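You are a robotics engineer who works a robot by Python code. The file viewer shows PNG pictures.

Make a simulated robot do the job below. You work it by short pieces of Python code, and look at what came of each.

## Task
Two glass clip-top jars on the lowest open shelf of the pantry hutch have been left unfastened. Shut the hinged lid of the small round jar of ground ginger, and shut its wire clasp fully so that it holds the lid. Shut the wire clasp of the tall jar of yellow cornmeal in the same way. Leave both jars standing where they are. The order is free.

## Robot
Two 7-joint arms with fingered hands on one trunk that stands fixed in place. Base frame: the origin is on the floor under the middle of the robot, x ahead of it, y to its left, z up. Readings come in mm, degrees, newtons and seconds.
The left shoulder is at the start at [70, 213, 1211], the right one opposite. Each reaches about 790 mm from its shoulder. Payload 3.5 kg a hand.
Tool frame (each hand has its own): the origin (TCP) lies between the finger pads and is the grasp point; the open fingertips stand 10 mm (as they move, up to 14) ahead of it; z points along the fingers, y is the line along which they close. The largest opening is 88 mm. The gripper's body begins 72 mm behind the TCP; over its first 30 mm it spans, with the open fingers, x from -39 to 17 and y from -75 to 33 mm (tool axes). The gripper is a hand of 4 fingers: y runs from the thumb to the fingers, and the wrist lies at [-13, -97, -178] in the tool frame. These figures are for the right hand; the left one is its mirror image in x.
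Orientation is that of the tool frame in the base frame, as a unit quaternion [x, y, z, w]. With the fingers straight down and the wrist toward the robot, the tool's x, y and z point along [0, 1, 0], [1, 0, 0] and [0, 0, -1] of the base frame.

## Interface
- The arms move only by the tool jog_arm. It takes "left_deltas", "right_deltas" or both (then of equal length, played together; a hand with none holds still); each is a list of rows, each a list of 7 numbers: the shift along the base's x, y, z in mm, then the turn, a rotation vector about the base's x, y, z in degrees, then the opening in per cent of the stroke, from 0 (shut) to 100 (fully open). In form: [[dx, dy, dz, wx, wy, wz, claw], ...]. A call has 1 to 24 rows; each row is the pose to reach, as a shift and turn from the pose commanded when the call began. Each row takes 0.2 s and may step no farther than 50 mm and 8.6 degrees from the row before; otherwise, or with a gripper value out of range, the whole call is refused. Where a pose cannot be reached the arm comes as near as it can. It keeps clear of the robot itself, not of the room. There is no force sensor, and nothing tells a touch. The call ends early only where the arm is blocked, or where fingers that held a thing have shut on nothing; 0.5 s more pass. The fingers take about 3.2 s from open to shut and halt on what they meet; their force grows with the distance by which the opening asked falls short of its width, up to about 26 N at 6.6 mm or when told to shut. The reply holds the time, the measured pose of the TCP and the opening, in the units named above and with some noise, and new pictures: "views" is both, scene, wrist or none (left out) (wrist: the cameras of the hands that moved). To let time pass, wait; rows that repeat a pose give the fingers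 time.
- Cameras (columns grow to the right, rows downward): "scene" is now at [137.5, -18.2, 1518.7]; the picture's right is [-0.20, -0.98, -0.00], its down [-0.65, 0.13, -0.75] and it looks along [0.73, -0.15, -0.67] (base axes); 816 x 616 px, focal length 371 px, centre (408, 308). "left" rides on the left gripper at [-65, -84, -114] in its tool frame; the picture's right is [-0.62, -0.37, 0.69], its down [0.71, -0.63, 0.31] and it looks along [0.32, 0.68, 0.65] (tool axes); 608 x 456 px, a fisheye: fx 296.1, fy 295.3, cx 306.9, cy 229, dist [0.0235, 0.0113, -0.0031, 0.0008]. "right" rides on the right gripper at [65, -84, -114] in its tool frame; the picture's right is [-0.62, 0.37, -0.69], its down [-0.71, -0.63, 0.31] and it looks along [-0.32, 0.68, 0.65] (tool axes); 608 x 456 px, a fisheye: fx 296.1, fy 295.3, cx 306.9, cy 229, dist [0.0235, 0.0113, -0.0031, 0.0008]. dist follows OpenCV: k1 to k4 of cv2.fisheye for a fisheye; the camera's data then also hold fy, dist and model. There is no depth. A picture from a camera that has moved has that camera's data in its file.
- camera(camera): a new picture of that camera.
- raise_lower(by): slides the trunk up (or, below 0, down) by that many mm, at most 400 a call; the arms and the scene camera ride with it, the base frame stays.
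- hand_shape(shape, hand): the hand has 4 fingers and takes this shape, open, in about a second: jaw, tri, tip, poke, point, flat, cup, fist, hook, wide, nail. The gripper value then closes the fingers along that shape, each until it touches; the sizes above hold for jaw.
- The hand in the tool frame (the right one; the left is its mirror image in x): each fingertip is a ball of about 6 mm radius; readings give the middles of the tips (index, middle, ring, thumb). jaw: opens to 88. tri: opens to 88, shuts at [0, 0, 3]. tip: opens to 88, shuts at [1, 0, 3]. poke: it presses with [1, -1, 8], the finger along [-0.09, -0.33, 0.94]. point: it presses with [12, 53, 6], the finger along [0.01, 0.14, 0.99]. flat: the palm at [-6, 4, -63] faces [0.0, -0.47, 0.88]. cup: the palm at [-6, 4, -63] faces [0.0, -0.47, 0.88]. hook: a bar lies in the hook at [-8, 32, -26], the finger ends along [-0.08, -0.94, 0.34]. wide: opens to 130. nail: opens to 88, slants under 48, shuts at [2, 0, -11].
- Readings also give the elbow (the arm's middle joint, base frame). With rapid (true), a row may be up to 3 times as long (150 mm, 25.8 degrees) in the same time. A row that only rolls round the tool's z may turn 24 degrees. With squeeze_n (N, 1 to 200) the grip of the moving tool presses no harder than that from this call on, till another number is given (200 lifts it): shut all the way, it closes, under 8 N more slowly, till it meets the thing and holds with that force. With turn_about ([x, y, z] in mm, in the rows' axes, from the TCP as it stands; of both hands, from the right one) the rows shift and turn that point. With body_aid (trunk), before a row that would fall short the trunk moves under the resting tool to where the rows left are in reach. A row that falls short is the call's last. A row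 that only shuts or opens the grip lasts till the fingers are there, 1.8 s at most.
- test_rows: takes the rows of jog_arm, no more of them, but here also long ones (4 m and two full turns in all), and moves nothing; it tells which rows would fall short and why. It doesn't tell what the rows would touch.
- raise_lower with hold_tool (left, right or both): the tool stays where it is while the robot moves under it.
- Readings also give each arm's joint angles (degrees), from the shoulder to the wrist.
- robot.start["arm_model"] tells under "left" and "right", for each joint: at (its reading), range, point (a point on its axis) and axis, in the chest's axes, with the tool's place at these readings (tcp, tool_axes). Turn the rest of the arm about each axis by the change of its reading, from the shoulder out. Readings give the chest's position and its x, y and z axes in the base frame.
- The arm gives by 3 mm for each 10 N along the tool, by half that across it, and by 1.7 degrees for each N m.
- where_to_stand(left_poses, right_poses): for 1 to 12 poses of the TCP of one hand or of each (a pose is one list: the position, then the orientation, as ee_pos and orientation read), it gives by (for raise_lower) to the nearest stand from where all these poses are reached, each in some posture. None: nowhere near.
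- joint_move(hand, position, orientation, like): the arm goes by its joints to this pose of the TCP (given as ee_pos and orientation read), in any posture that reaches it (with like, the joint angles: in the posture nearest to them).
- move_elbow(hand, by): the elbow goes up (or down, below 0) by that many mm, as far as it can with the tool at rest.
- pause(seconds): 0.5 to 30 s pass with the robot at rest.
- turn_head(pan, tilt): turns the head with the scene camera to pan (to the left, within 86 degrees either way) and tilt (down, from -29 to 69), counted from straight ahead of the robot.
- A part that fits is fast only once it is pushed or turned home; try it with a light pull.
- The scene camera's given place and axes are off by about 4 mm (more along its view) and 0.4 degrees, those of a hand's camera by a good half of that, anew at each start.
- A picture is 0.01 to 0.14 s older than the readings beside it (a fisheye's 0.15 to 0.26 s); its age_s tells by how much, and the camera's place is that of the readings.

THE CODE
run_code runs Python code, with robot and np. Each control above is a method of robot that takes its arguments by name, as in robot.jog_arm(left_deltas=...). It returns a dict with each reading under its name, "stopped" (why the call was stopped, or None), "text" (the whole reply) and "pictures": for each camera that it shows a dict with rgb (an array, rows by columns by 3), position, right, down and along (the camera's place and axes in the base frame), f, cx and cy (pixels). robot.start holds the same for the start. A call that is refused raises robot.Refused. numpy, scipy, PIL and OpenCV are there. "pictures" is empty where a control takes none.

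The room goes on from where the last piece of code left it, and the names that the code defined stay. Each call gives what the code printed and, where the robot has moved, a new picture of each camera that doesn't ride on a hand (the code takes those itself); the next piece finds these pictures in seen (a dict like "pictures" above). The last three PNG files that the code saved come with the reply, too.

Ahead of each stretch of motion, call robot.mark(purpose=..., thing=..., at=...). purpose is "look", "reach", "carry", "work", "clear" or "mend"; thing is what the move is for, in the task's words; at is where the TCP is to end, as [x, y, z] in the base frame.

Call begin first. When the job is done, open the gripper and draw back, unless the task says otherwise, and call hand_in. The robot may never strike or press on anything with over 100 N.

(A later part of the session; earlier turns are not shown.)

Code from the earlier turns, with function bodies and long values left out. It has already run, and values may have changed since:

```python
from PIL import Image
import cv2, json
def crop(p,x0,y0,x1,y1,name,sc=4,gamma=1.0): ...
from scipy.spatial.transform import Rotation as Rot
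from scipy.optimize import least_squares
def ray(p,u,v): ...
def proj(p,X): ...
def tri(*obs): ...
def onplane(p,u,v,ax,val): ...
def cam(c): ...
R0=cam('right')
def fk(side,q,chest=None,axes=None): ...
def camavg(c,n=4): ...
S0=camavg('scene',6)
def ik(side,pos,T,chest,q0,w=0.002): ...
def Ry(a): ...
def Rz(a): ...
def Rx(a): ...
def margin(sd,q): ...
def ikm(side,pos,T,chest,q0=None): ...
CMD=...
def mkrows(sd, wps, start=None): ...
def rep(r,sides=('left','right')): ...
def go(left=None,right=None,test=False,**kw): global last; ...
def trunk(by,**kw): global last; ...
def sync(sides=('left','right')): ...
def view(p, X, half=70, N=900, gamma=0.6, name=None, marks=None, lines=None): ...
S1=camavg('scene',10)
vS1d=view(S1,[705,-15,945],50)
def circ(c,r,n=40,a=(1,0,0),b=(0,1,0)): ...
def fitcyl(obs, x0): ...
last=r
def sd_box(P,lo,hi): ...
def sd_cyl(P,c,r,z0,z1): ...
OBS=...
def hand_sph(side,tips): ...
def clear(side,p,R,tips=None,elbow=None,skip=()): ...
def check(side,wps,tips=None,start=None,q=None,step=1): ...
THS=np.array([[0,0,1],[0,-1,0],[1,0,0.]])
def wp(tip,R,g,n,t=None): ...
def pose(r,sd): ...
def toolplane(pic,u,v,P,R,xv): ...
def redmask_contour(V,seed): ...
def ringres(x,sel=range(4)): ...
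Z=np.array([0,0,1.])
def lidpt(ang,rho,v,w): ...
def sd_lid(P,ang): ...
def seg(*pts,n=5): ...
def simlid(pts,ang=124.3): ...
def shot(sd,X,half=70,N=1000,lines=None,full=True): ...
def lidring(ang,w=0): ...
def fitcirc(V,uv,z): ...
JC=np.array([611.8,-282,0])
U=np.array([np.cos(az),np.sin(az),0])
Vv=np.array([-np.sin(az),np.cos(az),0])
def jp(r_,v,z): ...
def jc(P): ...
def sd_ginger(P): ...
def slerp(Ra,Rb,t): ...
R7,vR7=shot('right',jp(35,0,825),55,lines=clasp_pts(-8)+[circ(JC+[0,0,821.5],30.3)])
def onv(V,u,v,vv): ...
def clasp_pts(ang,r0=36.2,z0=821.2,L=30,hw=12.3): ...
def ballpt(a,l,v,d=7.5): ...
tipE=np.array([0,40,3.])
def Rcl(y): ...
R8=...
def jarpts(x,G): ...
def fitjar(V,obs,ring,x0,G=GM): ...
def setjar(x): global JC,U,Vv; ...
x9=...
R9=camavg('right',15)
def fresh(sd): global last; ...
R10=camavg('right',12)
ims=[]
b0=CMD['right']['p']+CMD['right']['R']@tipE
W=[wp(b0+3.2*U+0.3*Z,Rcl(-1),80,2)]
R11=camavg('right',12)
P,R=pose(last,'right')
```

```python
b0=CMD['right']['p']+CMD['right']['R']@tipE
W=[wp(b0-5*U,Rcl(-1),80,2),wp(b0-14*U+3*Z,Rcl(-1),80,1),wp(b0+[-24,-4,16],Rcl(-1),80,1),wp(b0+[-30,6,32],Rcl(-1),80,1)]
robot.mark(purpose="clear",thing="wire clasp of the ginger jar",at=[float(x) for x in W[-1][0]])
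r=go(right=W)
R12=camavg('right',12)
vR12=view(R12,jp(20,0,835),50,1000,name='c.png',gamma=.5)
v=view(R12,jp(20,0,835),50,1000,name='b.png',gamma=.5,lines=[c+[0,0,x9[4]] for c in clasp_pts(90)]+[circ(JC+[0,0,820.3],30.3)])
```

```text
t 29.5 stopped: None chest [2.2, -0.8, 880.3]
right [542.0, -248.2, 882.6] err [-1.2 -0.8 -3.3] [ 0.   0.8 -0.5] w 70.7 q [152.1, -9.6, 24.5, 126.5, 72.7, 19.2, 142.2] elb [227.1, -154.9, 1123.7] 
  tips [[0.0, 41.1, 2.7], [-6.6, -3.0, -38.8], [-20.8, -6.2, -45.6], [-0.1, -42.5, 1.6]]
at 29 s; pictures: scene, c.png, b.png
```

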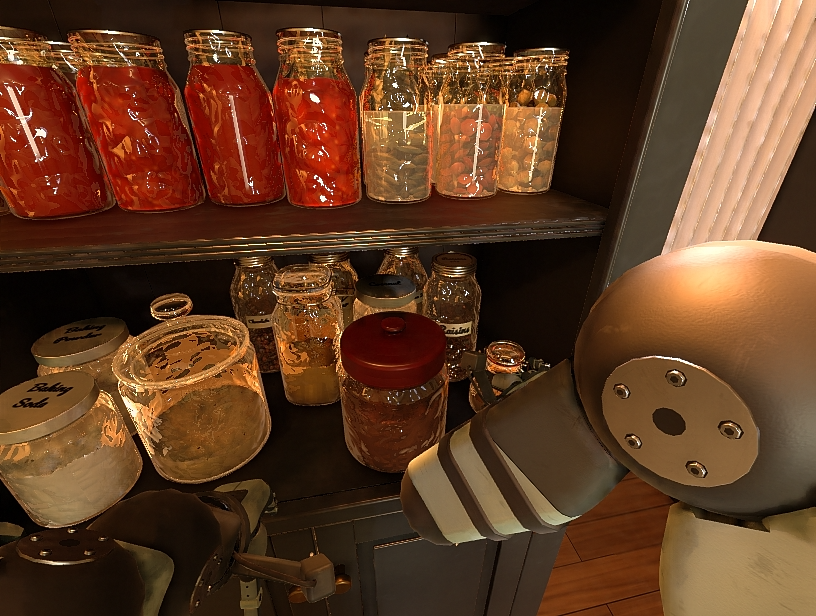

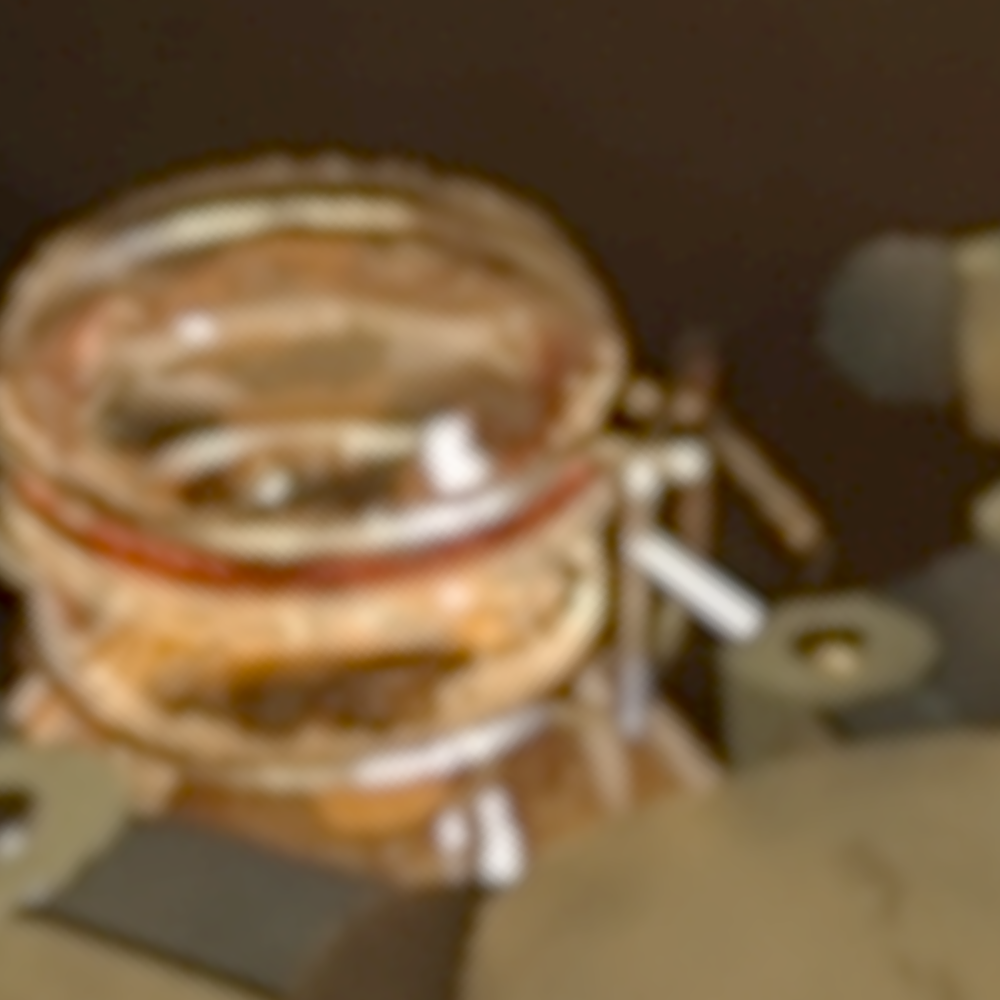

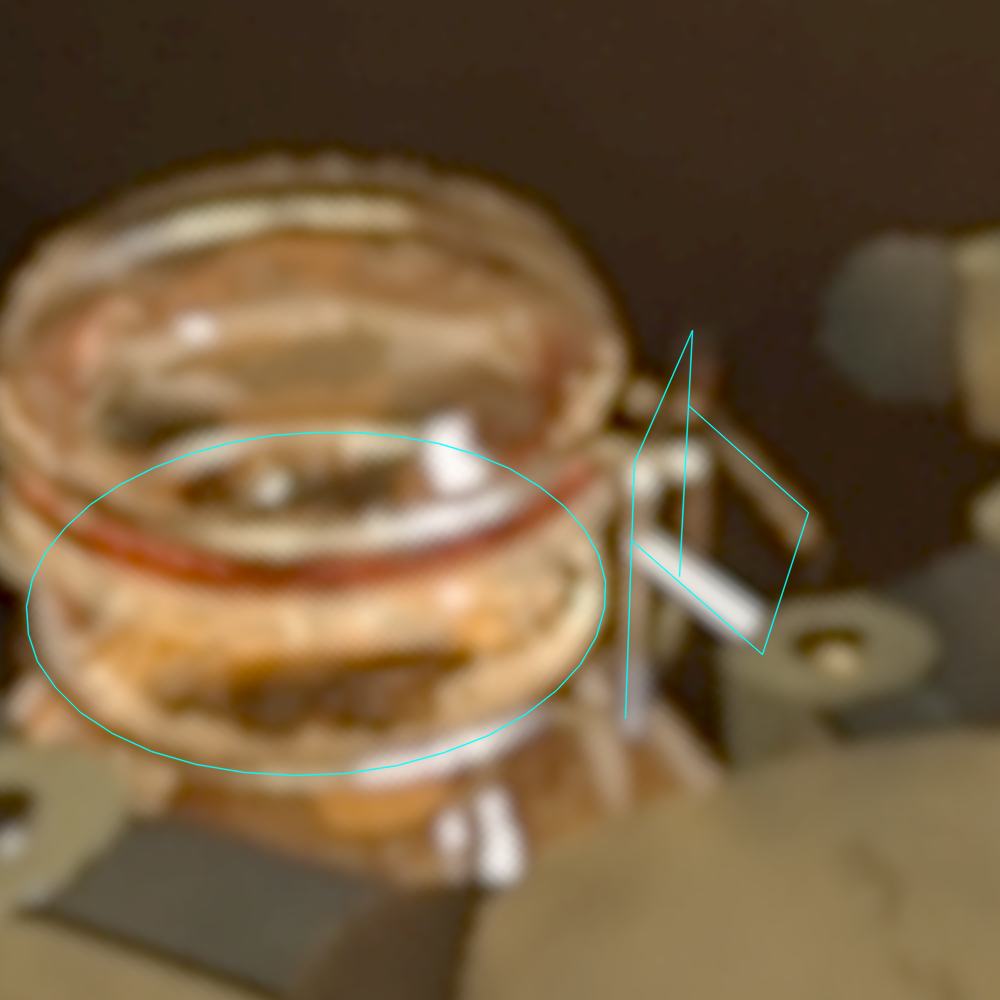

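```python
GJ=dict(JC=JC.copy(),U=U.copy(),Vv=Vv.copy(),x=x9.copy())
OBS['ginger']=lambda P:np.minimum(sd_cyl(P,[615,-282],53,740,800),sd_cyl(P,[610,-285],45,740,860))
tipE=np.array([0,-42.5,1.6]);tipsE=[[0,41,2],tipE,[2,46,-28],[-7,-1,-26],[-8,22,-26],[4,41,-46],[0,-50,-20],[1,-44,-46],[-21,-4,-32]]
Ra=CMD['right']['R'];Rt=Rz(-8)@Ry(30)@Rx(-50)@THS
print(CMD['right']['p']+Ra@tipE,np.degrees(Rot.from_matrix(Rt@Ra.T).magnitude()))
W=[wp([548,-195,935],slerp(Ra,Rt,.1),80,2),wp([565,-160,978],slerp(Ra,Rt,.3),80,2),wp([605,-85,985],slerp(Ra,Rt,.65),80,3),wp([650,-35,962],slerp(Ra,Rt,.92),80,3),wp([675,-30,945],Rt,80,2)]
W2=[wp([716,-34,920],Rt,80,2),wp([720,-42,950],Rt,80,1),wp([720,-19,966],Rt,80,1)]
q=check('right',W+W2,tipsE);r=go(right=W+W2,test=True)
```

```text
[ 545.5 -204.9  885.6] 50.962538894682275
0 [ 544.9 -242.4  912.4] q [156.  -8.  25. 124.  71.  18. 134.] 0.0 {'stile': (23, 20), 'red': (25, 16), 'ginger': (50, 15), 'wall': (67, 17)}
1 [ 546.6 -237.3  938.8] q [160.  -7.  26. 123.  70.  16. 126.] 0.0 {'red': (24, 16), 'stile': (29, 20), 'upper': (52, 11), 'wall': (72, 17)}
2 [ 556.2 -219.3  963.6] q [162.  -8.  27. 118.  69.  13. 116.] 0.0 {'upper': (30, 11), 'red': (30, 16), 'stile': (49, 8), 'wall': (91, 17)}
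3 [ 565.8 -201.2  988.4] q [164. -10.  28. 112.  68.  10. 106.] 0.0 {'upper': (9, 11), 'red': (51, 16), 'stile': (67, 8), 'wall': (110, 17)}
4 [ 580.7 -174.7  994.2] q [162. -14.  28. 106.  67.   8.  99.] 0.0 {'upper': (-3, 11), 'red': (36, 16), 'stile': (95, 8), 'raisin': (97, 15)}
5 [ 595.6 -148.2 1000. ] q [160. -18.  28. 100.  66.   6.  91.] 0.0 {'upper': (-7, 11), 'red': (29, 16), 'coco': (87, 16), 'raisin': (91, 15)}
6 [ 610.5 -121.7 1005.9] q [158. -22.  27.  93.  65.   3.  83.] 0.0 {'upper': (-6, 11), 'red': (32, 16), 'coco': (77, 16), 'raisin': (92, 15)}
7 [ 626.9 -103.1 1000.4] q [154. -23.  27.  86.  67.   4.  77.] 0.0 {'upper': (4, 11), 'red': (30, 16), 'coco': (64, 16), 'raisin': (88, 15)}
8 [643.3 -84.6 994.9] q [148. -23.  29.  78.  70.   6.  68.] 0.0 {'upper': (15, 11), 'red': (39, 21), 'coco': (53, 16), 'corn': (67, 16)}
9 [659.7 -66.1 989.4] q [142. -23.  32.  69.  73.  10.  58.] 0.0 {'upper': (26, 11), 'red': (35, 16), 'coco': (46, 16), 'corn': (48, 16)}
10 [672.8 -62.6 981.7] q [138. -23.  33.  64.  73.  12.  53.] 0.0 {'red': (28, 16), 'corn': (35, 16), 'upper': (36, 11), 'coco': (36, 16)}
11 [685.9 -59.1 974. ] q [135. -23.  33.  59.  73.  14.  48.] 0.0 {'corn': (25, 16), 'red': (26, 21), 'coco': (28, 16), 'upper': (45, 9)}
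12 [706.4 -61.1 961.5] q [129. -23.  32.  51.  71.  16.  44.] 0.0 {'coco': (14, 16), 'corn': (15, 16), 'red': (24, 21), 'big': (47, 11)}
13 [726.9 -63.1 949. ] q [122. -23.  33.  42.  69.  19.  38.] 0.0 {'coco': (5, 16), 'corn': (6, 21), 'red': (11, 2), 'big': (36, 11)}
14 [730.9 -71.1 979. ] q [124. -22.  32.  39.  67.  16.  33.] 0.0 {'coco': (6, 16), 'corn': (22, 21), 'red': (37, 2), 'upper': (40, 9)}
15 [730.9 -48.1 995. ] q [118. -23.  55.  20.  67.  33.  10.] 0.0 {'corn': (2, 21), 'upper': (24, 9), 'coco': (32, 16), 'red': (58, 2)}
right hand would fall short: row 8, 9, 10, 11, 12, 13, 14, 16 (row 8: the arm would meet the robot's body; short by 14.0 mm and 3.0 degrees; another posture of the arm reaches the last pose; with body_aid the robot looks for a place from which the rows are in reach)
right fingertips at the last pose, as now bent (base frame): [[745.0, -77.0, 1020.0], [693.0, -46.0, 1007.0], [680.0, -53.0, 1001.0], [720.0, -20.0, 965.0]]
at 29 s; pictures: scene
```

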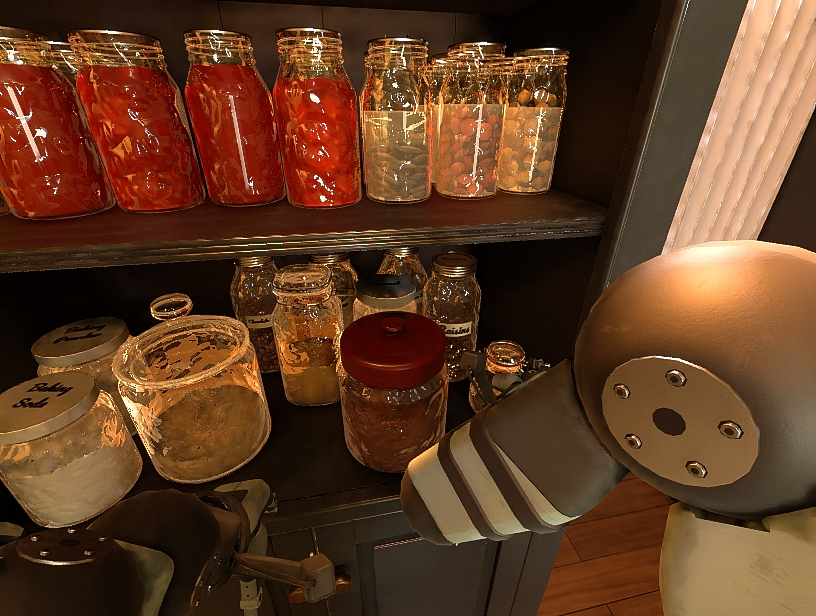

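```python
c=np.array(last['chest position']);qs=np.array([135,-15,33,59,60,14,48.])
for yaw,pit,rol in[(0,33,-65),(0,35,-75),(3,35,-55),(5,33,-50),(-4,33,-70),(-5,32,-80)]:
    Rt=Rz(yaw)@Ry(pit)@Rx(rol)@THS
    for tip in([716,-34,920],[720,-19,966]):
        p=np.array(tip)-Rt@tipE;q1,e=ikm('right',p,Rt,c,qs)
        print((yaw,pit,rol),q1.round(),round(e,1),fk('right',q1,c)[2][5],clear('right',p,Rt,tipsE,fk('right',q1,c)[2][3]))
for yaw,pit,rol in[(0,33,-65),(3,35,-55)]:
    Rt=Rz(yaw)@Ry(pit)@Rx(rol)@THS
    W=[wp([548,-200,932],slerp(Ra,Rt,.15),80,2),wp([562,-175,964],slerp(Ra,Rt,.4),80,2),wp([598,-95,968],slerp(Ra,Rt,.75),80,3),wp([648,-40,958],slerp(Ra,Rt,.97),80,3),wp([675,-31,945],Rt,80,2)]
    W2=[wp([716,-34,920],Rt,80,2),wp([720,-42,950],Rt,80,1),wp([720,-19,966],Rt,80,1)]
    q=check('right',W+W2,tipsE);r=go(right=W+W2,test=True)
```

```text
(0, 33, -65) [127.  -5.  49.  62.  54.  38.  12.] 0.0 [535.8 -22.4 971.9] {'coco': (5, 16), 'corn': (9, 16), 'red': (10, 2), 'big': (40, 11)}
(0, 33, -65) [127.  -7.  54.  52.  53.  34.   2.] 0.0 [ 539.8   -7.4 1017.9] {'corn': (2, 16), 'upper': (15, 9), 'coco': (32, 16), 'red': (54, 2)}
(0, 35, -75) [129.  -3.  46.  66.  45.  36.   1.] 0.0 [537.  -32.1 977.2] {'coco': (5, 16), 'corn': (9, 16), 'red': (11, 2), 'big': (41, 11)}
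(0, 35, -75) [129.  -5.  51.  56.  46.  31.  -7.] 0.0 [ 541.   -17.1 1023.2] {'corn': (2, 16), 'upper': (10, 26), 'coco': (32, 16), 'red': (57, 2)}
(3, 35, -55) [126.  -6.  51.  59.  58.  34.  18.] 0.0 [538.5 -22.4 980.5] {'coco': (5, 16), 'corn': (9, 16), 'red': (11, 2), 'upper': (44, 27)}
(3, 35, -55) [126.  -8.  57.  47.  57.  30.   7.] 0.0 [ 542.5   -7.4 1026.5] {'corn': (2, 16), 'upper': (11, 26), 'coco': (32, 16), 'red': (56, 2)}
(5, 33, -50) [126.  -5.  51.  60.  58.  35.  24.] 0.0 [536.9 -24.3 976. ] {'coco': (5, 16), 'red': (6, 2), 'corn': (9, 16), 'upper': (47, 27)}
(5, 33, -50) [126.  -8.  58.  49.  58.  32.  13.] 0.0 [ 540.9   -9.3 1022. ] {'corn': (2, 16), 'upper': (15, 26), 'coco': (32, 16), 'red': (51, 2)}
(-4, 33, -70) [125.  -6.  51.  60.  56.  40.   7.] 0.0 [536.2 -14.7 971.2] {'coco': (5, 16), 'corn': (8, 21), 'red': (16, 2), 'big': (32, 11)}
(-4, 33, -70) [126.  -8.  57.  50.  55.  37.  -4.] 0.0 [ 540.2    0.3 1017.2] {'corn': (2, 16), 'upper': (14, 9), 'coco': (32, 16), 'red': (59, 2)}
(-5, 32, -80) [127.  -5.  48.  65.  49.  41.  -2.] 0.0 [534.7 -21.1 967.8] {'coco': (5, 16), 'corn': (9, 21), 'red': (12, 0), 'big': (29, 11)}
(-5, 32, -80) [128.  -7.  51.  55.  48.  35.  -9.] 0.0 [ 538.7   -6.1 1013.8] {'corn': (2, 16), 'upper': (11, 20), 'coco': (32, 16), 'big': (48, 11)}
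0 [ 546.  -244.7  912.5] q [156.  -8.  24. 125.  71.  20. 132.] 0.0 {'stile': (21, 20), 'red': (27, 16), 'ginger': (51, 15), 'wall': (65, 17)}
1 [ 548.7 -241.9  939. ] q [160.  -7.  24. 124.  69.  21. 122.] 0.0 {'stile': (24, 8), 'red': (27, 16), 'upper': (57, 11), 'wall': (68, 17)}
2 [ 558.5 -227.6  960.2] q [162.  -7.  24. 121.  66.  21. 110.] 0.0 {'red': (26, 16), 'stile': (36, 8), 'upper': (43, 11), 'wall': (83, 17)}
3 [ 568.3 -213.3  981.4] q [164.  -7.  24. 118.  63.  22.  98.] 0.0 {'upper': (29, 11), 'red': (37, 16), 'stile': (51, 8), 'wall': (98, 8)}
4 [ 583.  -183.2  986.4] q [163. -10.  25. 114.  61.  22.  89.] 0.0 {'upper': (25, 11), 'red': (37, 16), 'stile': (84, 8), 'raisin': (88, 15)}
5 [ 597.7 -153.1  991.5] q [162. -13.  25. 109.  58.  21.  80.] 0.0 {'red': (16, 16), 'upper': (23, 11), 'raisin': (82, 15), 'coco': (87, 16)}
6 [ 612.4 -123.1  996.5] q [161. -16.  25. 104.  55.  20.  70.] 0.0 {'red': (15, 16), 'upper': (24, 9), 'coco': (75, 16), 'raisin': (86, 15)}
7 [ 630.6 -101.8  994.6] q [159. -18.  24.  98.  52.  19.  64.] 0.0 {'red': (14, 16), 'upper': (24, 9), 'coco': (60, 16), 'raisin': (87, 15)}
8 [648.8 -80.5 992.7] q [156. -20.  23.  92.  49.  18.  57.] 0.0 {'upper': (24, 9), 'red': (25, 21), 'coco': (50, 16), 'corn': (66, 16)}
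9 [667.1 -59.3 990.8] q [153. -23.  21.  86.  46.  16.  50.] 0.0 {'upper': (24, 9), 'red': (31, 16), 'coco': (43, 16), 'corn': (47, 16)}
10 [680.8 -54.1 984.5] q [149. -23.  20.  82.  46.  16.  48.] 0.0 {'red': (25, 16), 'upper': (30, 9), 'coco': (34, 16), 'corn': (35, 16)}
11 [694.6 -49.  978.2] q [146. -23.  19.  77.  46.  16.  45.] 0.0 {'corn': (25, 16), 'red': (25, 21), 'coco': (27, 16), 'upper': (36, 9)}
12 [715.1 -50.5 965.7] q [141. -23.  17.  72.  45.  16.  43.] 0.0 {'coco': (14, 16), 'corn': (15, 16), 'red': (21, 21), 'upper': (45, 26)}
13 [735.6 -52.  953.2] q [135. -23.  15.  66.  44.  16.  41.] 0.0 {'coco': (5, 16), 'corn': (9, 16), 'red': (10, 2), 'big': (40, 11)}
14 [739.6 -60.  983.2] q [137. -22.  14.  63.  41.  13.  38.] 0.0 {'coco': (6, 16), 'corn': (25, 16), 'upper': (26, 26), 'red': (29, 2)}
15 [739.6 -37.  999.2] q [136. -23.  17.  56.  43.   9.  34.] 0.0 {'corn': (2, 16), 'upper': (15, 9), 'coco': (32, 16), 'red': (54, 2)}
every row is in reach
right fingertips at the last pose, as now bent (base frame): [[762.0, -55.0, 1028.0], [703.0, -42.0, 1014.0], [693.0, -53.0, 1011.0], [720.0, -19.0, 965.0]]
0 [ 546.  -244.7  912. ] q [156.  -8.  24. 125.  71.  20. 132.] 0.0 {'stile': (21, 20), 'red': (27, 16), 'ginger': (50, 15), 'wall': (64, 17)}
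1 [ 548.7 -242.1  938.1] q [160.  -6.  25. 124.  68.  20. 122.] 0.0 {'stile': (25, 8), 'red': (27, 16), 'upper': (56, 11), 'wall': (67, 17)}
2 [ 558.5 -228.2  958.5] q [163.  -6.  25. 121.  66.  20. 110.] 0.0 {'red': (26, 16), 'stile': (36, 8), 'upper': (40, 11), 'wall': (82, 17)}
3 [ 568.3 -214.3  978.9] q [165.  -5.  25. 118.  62.  20.  98.] 0.0 {'upper': (24, 11), 'red': (37, 16), 'stile': (50, 8), 'wall': (97, 8)}
4 [ 583.  -185.   983.5] q [164.  -8.  26. 113.  60.  19.  90.] 0.0 {'upper': (17, 11), 'red': (37, 16), 'stile': (82, 8), 'raisin': (87, 15)}
5 [ 597.7 -155.7  988.2] q [163. -11.  26. 108.  58.  18.  82.] 0.0 {'upper': (14, 11), 'red': (16, 16), 'raisin': (78, 15), 'coco': (87, 16)}
6 [ 612.4 -126.4  992.8] q [161. -14.  26. 103.  55.  16.  73.] 0.0 {'upper': (13, 11), 'red': (15, 16), 'coco': (75, 16), 'raisin': (80, 15)}
7 [ 630.7 -105.7  990.9] q [159. -16.  25.  97.  52.  15.  67.] 0.0 {'red': (15, 16), 'upper': (19, 11), 'coco': (60, 16), 'raisin': (79, 15)}
8 [649.  -85.1 988.9] q [156. -19.  24.  91.  50.  13.  61.] 0.0 {'upper': (24, 11), 'red': (26, 21), 'coco': (50, 16), 'corn': (67, 16)}
9 [667.3 -64.4 987. ] q [152. -21.  22.  84.  48.  11.  55.] 0.0 {'upper': (29, 9), 'red': (31, 16), 'coco': (43, 16), 'corn': (47, 16)}
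10 [681.1 -59.4 980.7] q [149. -22.  21.  80.  47.  10.  53.] 0.0 {'red': (25, 16), 'upper': (31, 24), 'coco': (34, 16), 'corn': (35, 16)}
11 [694.9 -54.4 974.4] q [146. -23.  19.  76.  46.  10.  51.] 0.0 {'red': (25, 16), 'corn': (25, 16), 'coco': (27, 16), 'upper': (32, 24)}
12 [715.4 -55.9 961.9] q [141. -23.  17.  70.  45.  10.  49.] 0.0 {'coco': (14, 16), 'corn': (15, 16), 'red': (21, 3), 'upper': (37, 25)}
13 [735.9 -57.4 949.4] q [135. -23.  15.  64.  44.  10.  47.] 0.0 {'coco': (5, 16), 'corn': (9, 16), 'red': (11, 2), 'upper': (44, 26)}
14 [739.9 -65.4 979.4] q [137. -22.  14.  61.  42.   6.  44.] 0.0 {'coco': (6, 16), 'upper': (19, 26), 'corn': (25, 16), 'red': (32, 2)}
15 [739.9 -42.4 995.4] q [135. -23.  17.  53.  45.   3.  39.] 0.0 {'corn': (2, 16), 'upper': (10, 26), 'coco': (32, 16), 'red': (56, 2)}
every row is in reach
right fingertips at the last pose, as now bent (base frame): [[762.0, -65.0, 1020.0], [704.0, -48.0, 1011.0], [693.0, -59.0, 1007.0], [720.0, -20.0, 965.0]]
at 29 s; pictures: scene
```

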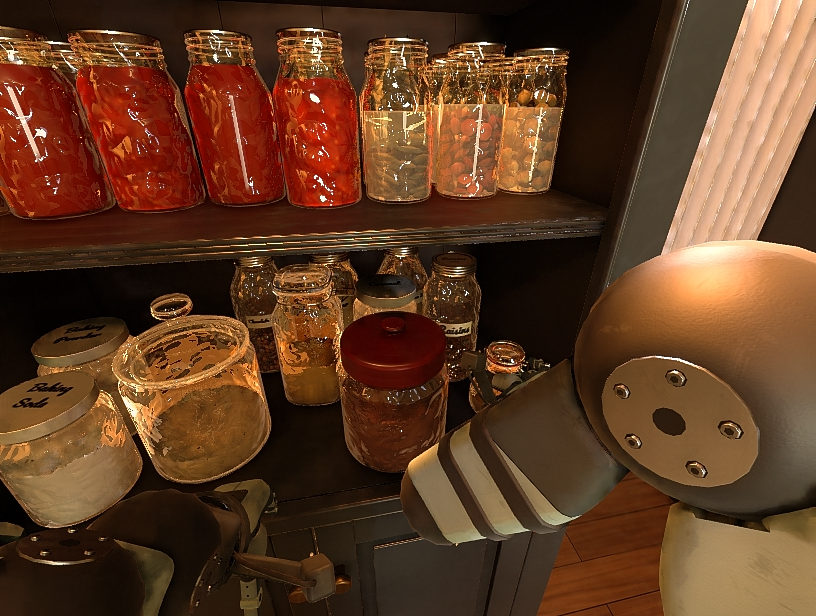

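```python
Rt=Rz(0)@Ry(33)@Rx(-63)@THS
W=[wp([548,-200,932],slerp(Ra,Rt,.15),80,2),wp([562,-175,967],slerp(Ra,Rt,.4),80,2),wp([598,-95,973],slerp(Ra,Rt,.77),80,3),wp([636,-50,967],slerp(Ra,Rt,.96),80,2),wp([652,-38,960],Rt,80,2)]
r=go(right=W,test=True)
if r['text'].startswith('every row'):
    robot.mark(purpose="reach",thing="wire clasp of the cornmeal jar",at=[float(x) for x in wp([716,-34,920],Rt,80,1)[0]])
    r=go(right=W)
    R13,vR13=shot('right',[729,-15,940],70,1100)
```

```text
every row is in reach
right fingertips at the last pose, as now bent (base frame): [[693.0, -76.0, 1021.0], [635.0, -62.0, 1008.0], [624.0, -73.0, 1004.0], [652.0, -38.0, 959.0]]
t 32.6 stopped: None chest [2.5, -1.3, 881.0]
right [671.7, -56.6, 992.1] err [ 0.4  0.7 -0.5] [-0.4 -0.2 -0.1] w 70.7 q [147.0, -11.8, 36.5, 82.1, 58.6, 24.2, 37.4] elb [244.2, -138.2, 1105.5] 
  tips [[0.0, 41.1, 2.7], [-6.6, -3.0, -38.8], [-20.8, -6.2, -45.6], [-0.1, -42.5, 1.6]]
tips [ 693.8  -75.1 1021.5  652.5  -37.6  959.2]
at 33 s; pictures: scene, a.png, b.png
```

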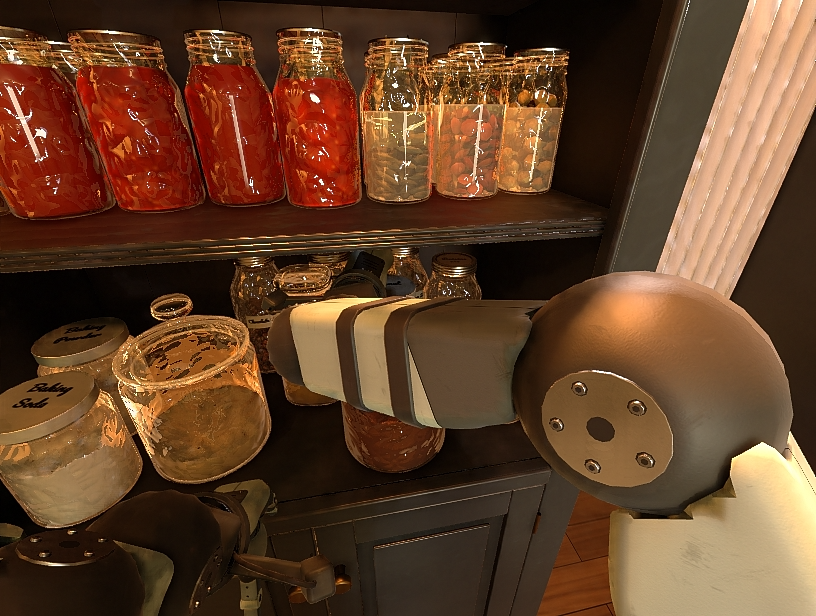

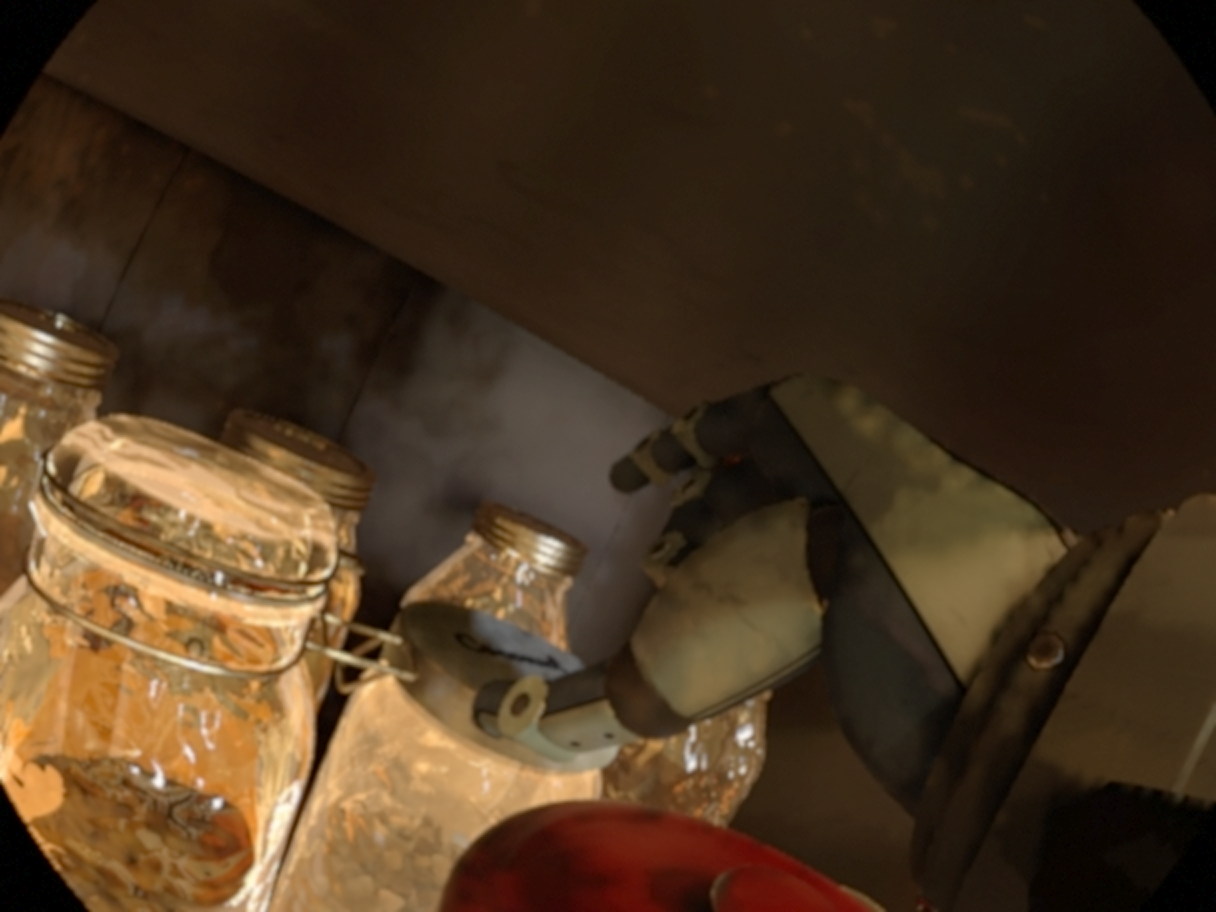

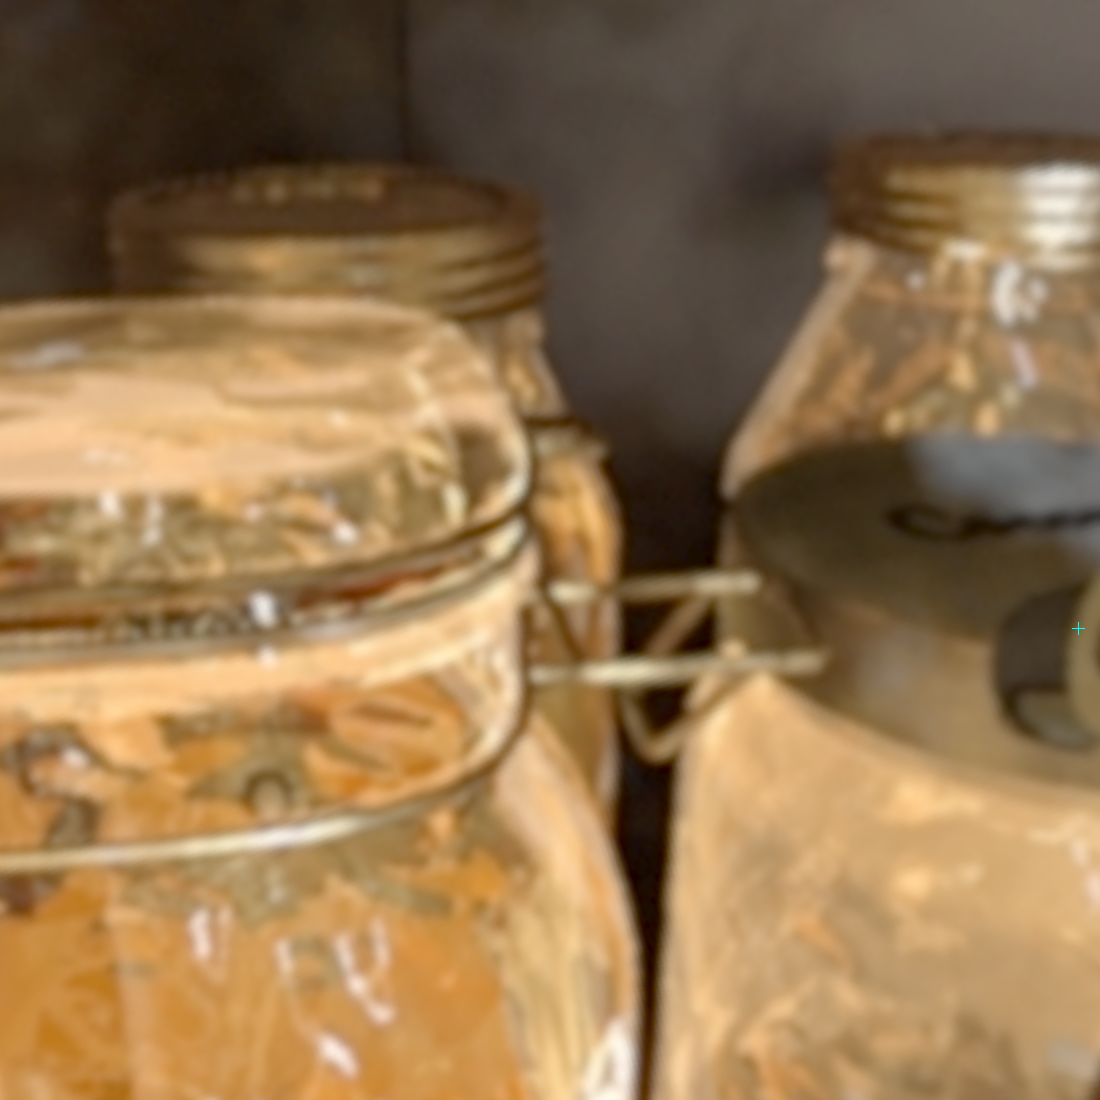

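```python
print(R13['position'])
for n,a,b in[('near end',(820,660),(716,521)),('far end',(755,581),(720,420)),('near pivot',(592,672),(452,500)),('far pivot',(547,592),(455,410)),('lever near',(655,753),(545,585)),('tongue',(590,438),(482,230))]:
    print(n,tri((vR13,*a),(vS1d,*b)))
vC1=view(R13,[730,-75,925],75,1000,name='a.png');vC2=view(S1,[730,-75,925],75,1000,name='b.png');vC3=view(R0,[730,-75,925],75,1000,name='c.png')
```

```text
[ 550.9   39.9 1013.8]
near end (array([711.8, -44.9, 930.6]), [2.2, 2.2])
far end (array([735.7, -46.4, 931.8]), [2.5, 2.5])
near pivot (array([712.2, -15. , 933. ]), [2.1, 2.1])
far pivot (array([733. , -15.5, 934.7]), [2.1, 2.1])
lever near (array([716.2, -25.2, 919.3]), [3.1, 3.1])
tongue (array([729.7, -19.2, 957.6]), [3.3, 3.3])
at 33 s; pictures: a.png, b.png, c.png
```

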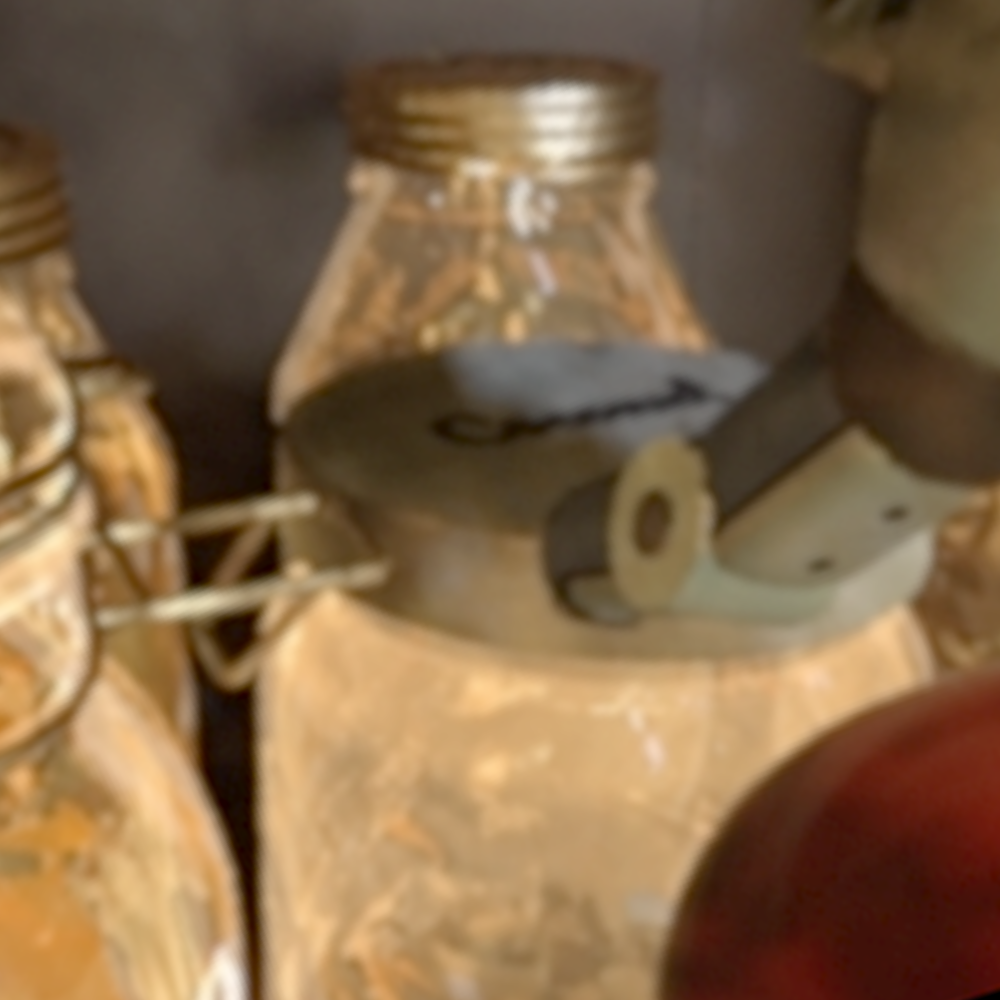

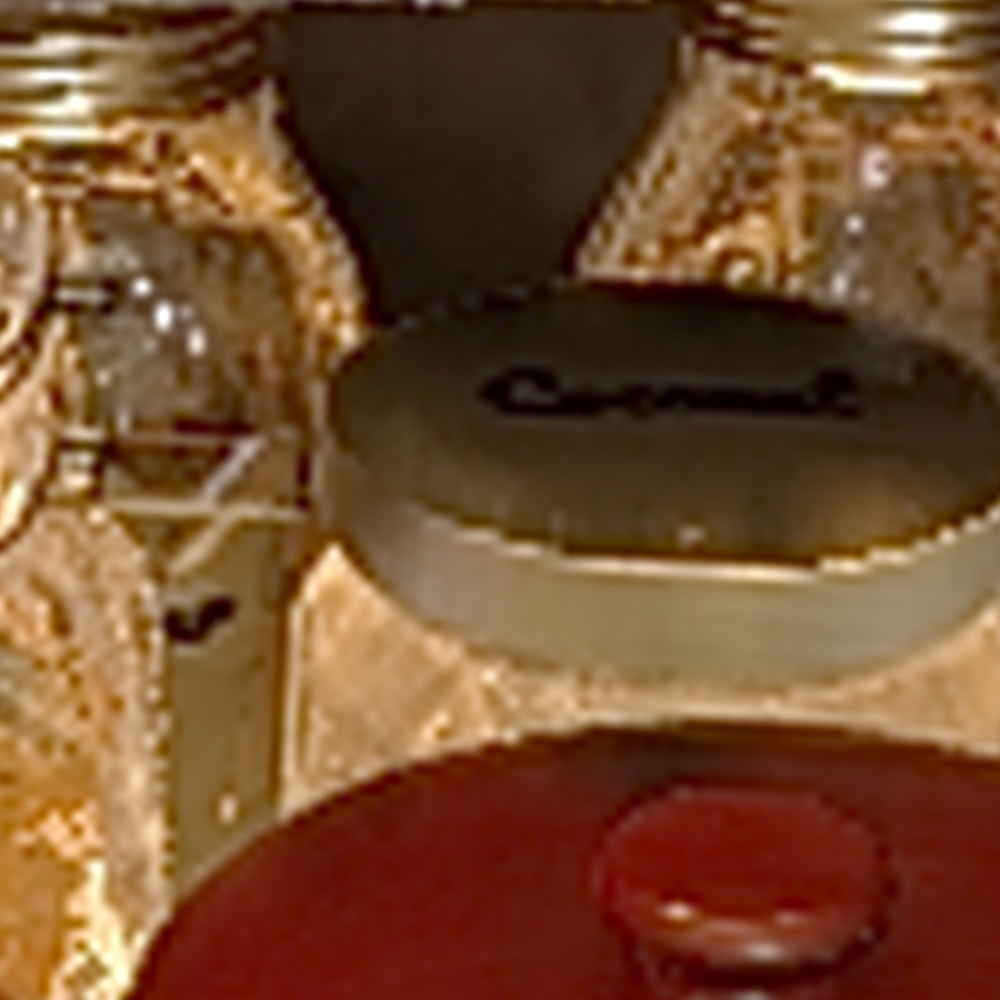

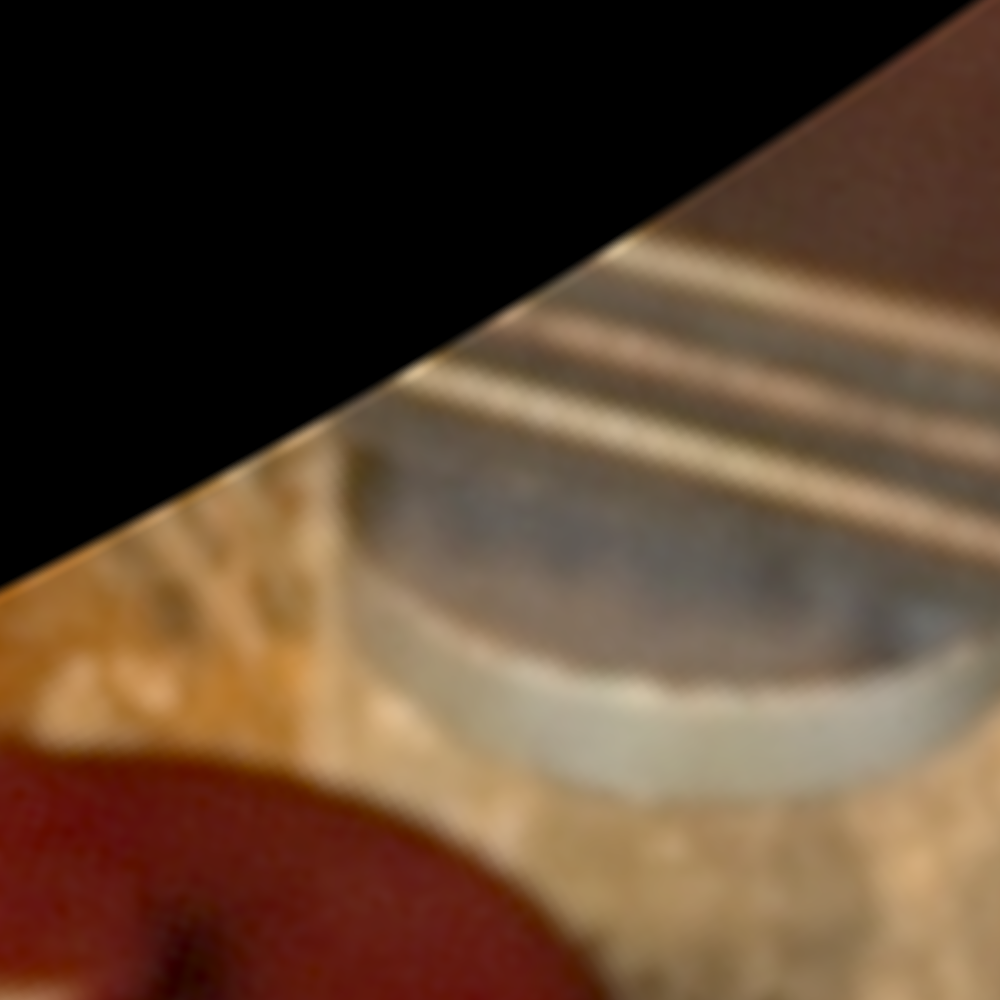

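```python
for x in(710,715,720,725,730):
    print(x,'hand',onplane(vR13,820,660,0,x),onplane(vR13,592,672,0,x),'scene',onplane(vS1d,716,521,0,x),onplane(vS1d,452,500,0,x))
CM=dict(r0=52,z0=931,L=30,hw=12.3,tr=55.5,tz=957.3,tv=5,nr=46,lv=(11,-13))
def fitjar2(VO,x0,G,zw=0):
    def f(x):
        D=jarpts(x,G);o=[]
        for V,obs in VO:
            for k,uv in obs.items(): o+=list(proj(V,D[k])[0]-uv)
        return np.r_[o,x[4]*zw]
    r=least_squares(f,[*x0,0.01]);return r.x,np.round(r.fun)
o13=dict(eL=(820,660),eR=(755,581),pL=(592,672),pR=(547,592),lL=(655,753),tL=(600,452))
xc,res=fitjar2([(vR13,o13)],[729,37,90,-5],CM);print(xc,res,{k:v for k,v in jarpts(xc,CM).items() if k!='ring'})
for z in(930,934,938):
    print(z,'coco hand',fitcirc(vC1,[(283,430),(320,385),(440,347),(600,342),(730,355),(330,480),(420,515),(520,535)],z),'scene',fitcirc(vC2,[(330,410),(400,325),(600,280),(850,300),(400,510),(560,560),(750,570),(930,535)],z),'R0',fitcirc(vC3,[(345,500),(400,600),(520,660),(700,692),(870,682),(970,648)],z))
vN=view(R13,[729,30,930],90,1000,name='a.png')
P,R=pose(last,'right')
for n,u,v,xv in[('th tip',500,708,0),('th IP disc',521,705,7)]:
    print(n,toolplane(R13,u/2-.25,v/2-.25,P,R,xv))
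```

```text
710 hand [710.  -44.2 929.1] [710.  -14.3 931.7] scene [710.  -44.9 933.9] [710.  -15.2 936.4]
715 hand [715.  -46.9 926.4] [715.  -16.1 929.2] scene [715.  -45.2 931.5] [715.  -15.2 934. ]
720 hand [720.  -49.5 923.8] [720.  -17.8 926.6] scene [720.  -45.4 929.1] [720.  -15.1 931.6]
725 hand [725.  -52.2 921.1] [725.  -19.5 924. ] scene [725.  -45.6 926.6] [725.  -15.1 929.2]
730 hand [730.  -54.8 918.4] [730.  -21.2 921.4] scene [730.  -45.9 924.2] [730.  -15.  926.8]
[736.1  34.   84.2  -2.5  -3.2] [-6. -2. -1.  4. -6. -3.  1.  1.  9.  4.  3. -4. -0.] {'pL': array([718.6, -16.5, 927.8]), 'eL': array([715.6, -46.3, 926.5]), 'lL': array([717.6, -26.9, 914.3]), 'tL': array([725.5, -20.7, 954.1]), 'pR': array([743.1, -19. , 927.8]), 'eR': array([740.1, -48.8, 926.5]), 'lR': array([742. , -29.4, 914.3]), 'tR': array([735.5, -21.8, 954.1])}
930 coco hand (array([741.9, -96.4,  45.8]), np.float64(1.6584049271256944)) scene (array([ 747.5, -104.1,   54.1]), np.float64(1.2036318772309542)) R0 (array([ 740.4, -105.4,   54.3]), np.float64(0.39866080190673614))
934 coco hand (array([732.8, -89.9,  43.6]), np.float64(1.5792447874670472)) scene (array([ 738.8, -102.9,   53.3]), np.float64(1.1863940407884002)) R0 (array([ 734.2, -108.7,   53.5]), np.float64(0.39259521325156754))
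938 coco hand (array([723.6, -83.4,  41.4]), np.float64(1.5000846455997063)) scene (array([ 730.1, -101.7,   52.6]), np.float64(1.169156204291781)) R0 (array([ 727.9, -111.9,   52.7]), np.float64(0.38652962433168625))
th tip [  0.  -46.    1.7]
th IP disc [  7.  -49.4 -17.5]
at 33 s; pictures: a.png
```

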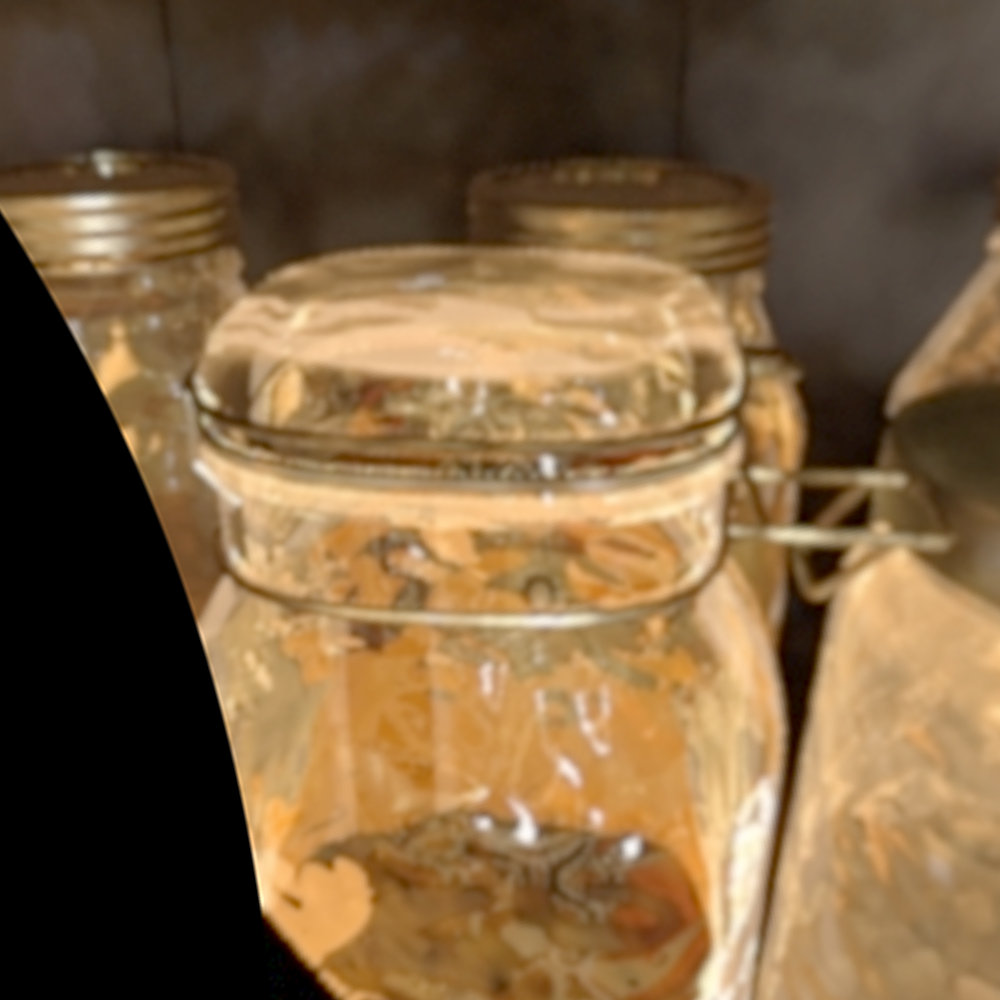

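```python
vD1=view(S1,[590,-92,915],100,700);vD2=view(S0,[590,-92,915],100,700);vD3=view(R0,[590,-92,915],100,700)
ims=[view(p_,[590,-92,915],100,600,lines=[circ([589.6,-92.3,916],79),circ([589.6,-92.3,895],79),circ([589.6,-92.3,940],18)])['out'] for p_ in(S1,R0)]
Image.fromarray(np.hstack(ims)).save('a.png')
L2=camavg('left',4);Image.fromarray(cv2.resize((255*(L2['rgb']/255.)**.6).astype(np.uint8),None,fx=2,fy=2,interpolation=cv2.INTER_CUBIC)).save('b.png')
Rt2=Rz(-3)@Ry(35)@Rx(-66)@THS
W=[wp([678,-38,935],slerp(Rt,Rt2,.6),80,2),wp([695,-39,919],Rt2,80,2)];W2=[wp([717,-39,916],Rt2,80,2),wp([720,-42,950],Rt2,80,2),wp([720,-21,961],Rz(-1)@Ry(33)@Rx(-66)@THS,80,2)]
q=check('right',W+W2,tipsE);r=go(right=W+W2,test=True)
```

```text
0 [684.5 -57.  980.2] q [143. -13.  35.  78.  57.  24.  36.] 0.0 {'red': (22, 16), 'coco': (29, 16), 'corn': (31, 16), 'upper': (34, 9)}
1 [697.7 -56.7 967.7] q [140. -14.  33.  74.  56.  24.  34.] 0.0 {'red': (15, 21), 'coco': (19, 16), 'corn': (21, 16), 'upper': (42, 25)}
2 [706.4 -57.  959.7] q [138. -15.  32.  71.  55.  23.  33.] 0.0 {'red': (10, 21), 'coco': (13, 16), 'corn': (16, 16), 'upper': (45, 26)}
3 [715.  -57.4 951.7] q [136. -15.  31.  69.  55.  23.  31.] 0.0 {'coco': (8, 16), 'red': (11, 21), 'corn': (12, 21), 'big': (44, 11)}
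4 [726.  -57.4 950.2] q [134. -16.  30.  65.  53.  22.  30.] 0.0 {'coco': (3, 16), 'corn': (11, 21), 'red': (12, 2), 'big': (41, 11)}
5 [737.  -57.4 948.7] q [132. -16.  29.  61.  52.  21.  28.] 0.0 {'coco': (0, 16), 'red': (11, 2), 'corn': (11, 21), 'big': (38, 11)}
6 [738.5 -58.9 965.7] q [133. -16.  29.  59.  51.  19.  26.] 0.0 {'coco': (-1, 16), 'corn': (21, 16), 'red': (22, 2), 'upper': (35, 26)}
7 [740.  -60.4 982.7] q [134. -16.  29.  57.  50.  17.  24.] 0.0 {'coco': (6, 16), 'upper': (21, 26), 'corn': (25, 16), 'red': (35, 2)}
8 [739.8 -49.5 988.6] q [134. -17.  29.  56.  50.  17.  24.] 0.0 {'corn': (14, 16), 'coco': (16, 16), 'upper': (20, 26), 'red': (43, 2)}
9 [739.5 -38.6 994.4] q [133. -18.  29.  55.  49.  17.  23.] 0.0 {'corn': (4, 16), 'upper': (19, 26), 'coco': (27, 16), 'red': (50, 2)}
every row is in reach
right fingertips at the last pose, as now bent (base frame): [[761.0, -56.0, 1023.0], [703.0, -43.0, 1010.0], [692.0, -54.0, 1007.0], [720.0, -21.0, 960.0]]
at 33 s; pictures: scene, a.png, b.png
```

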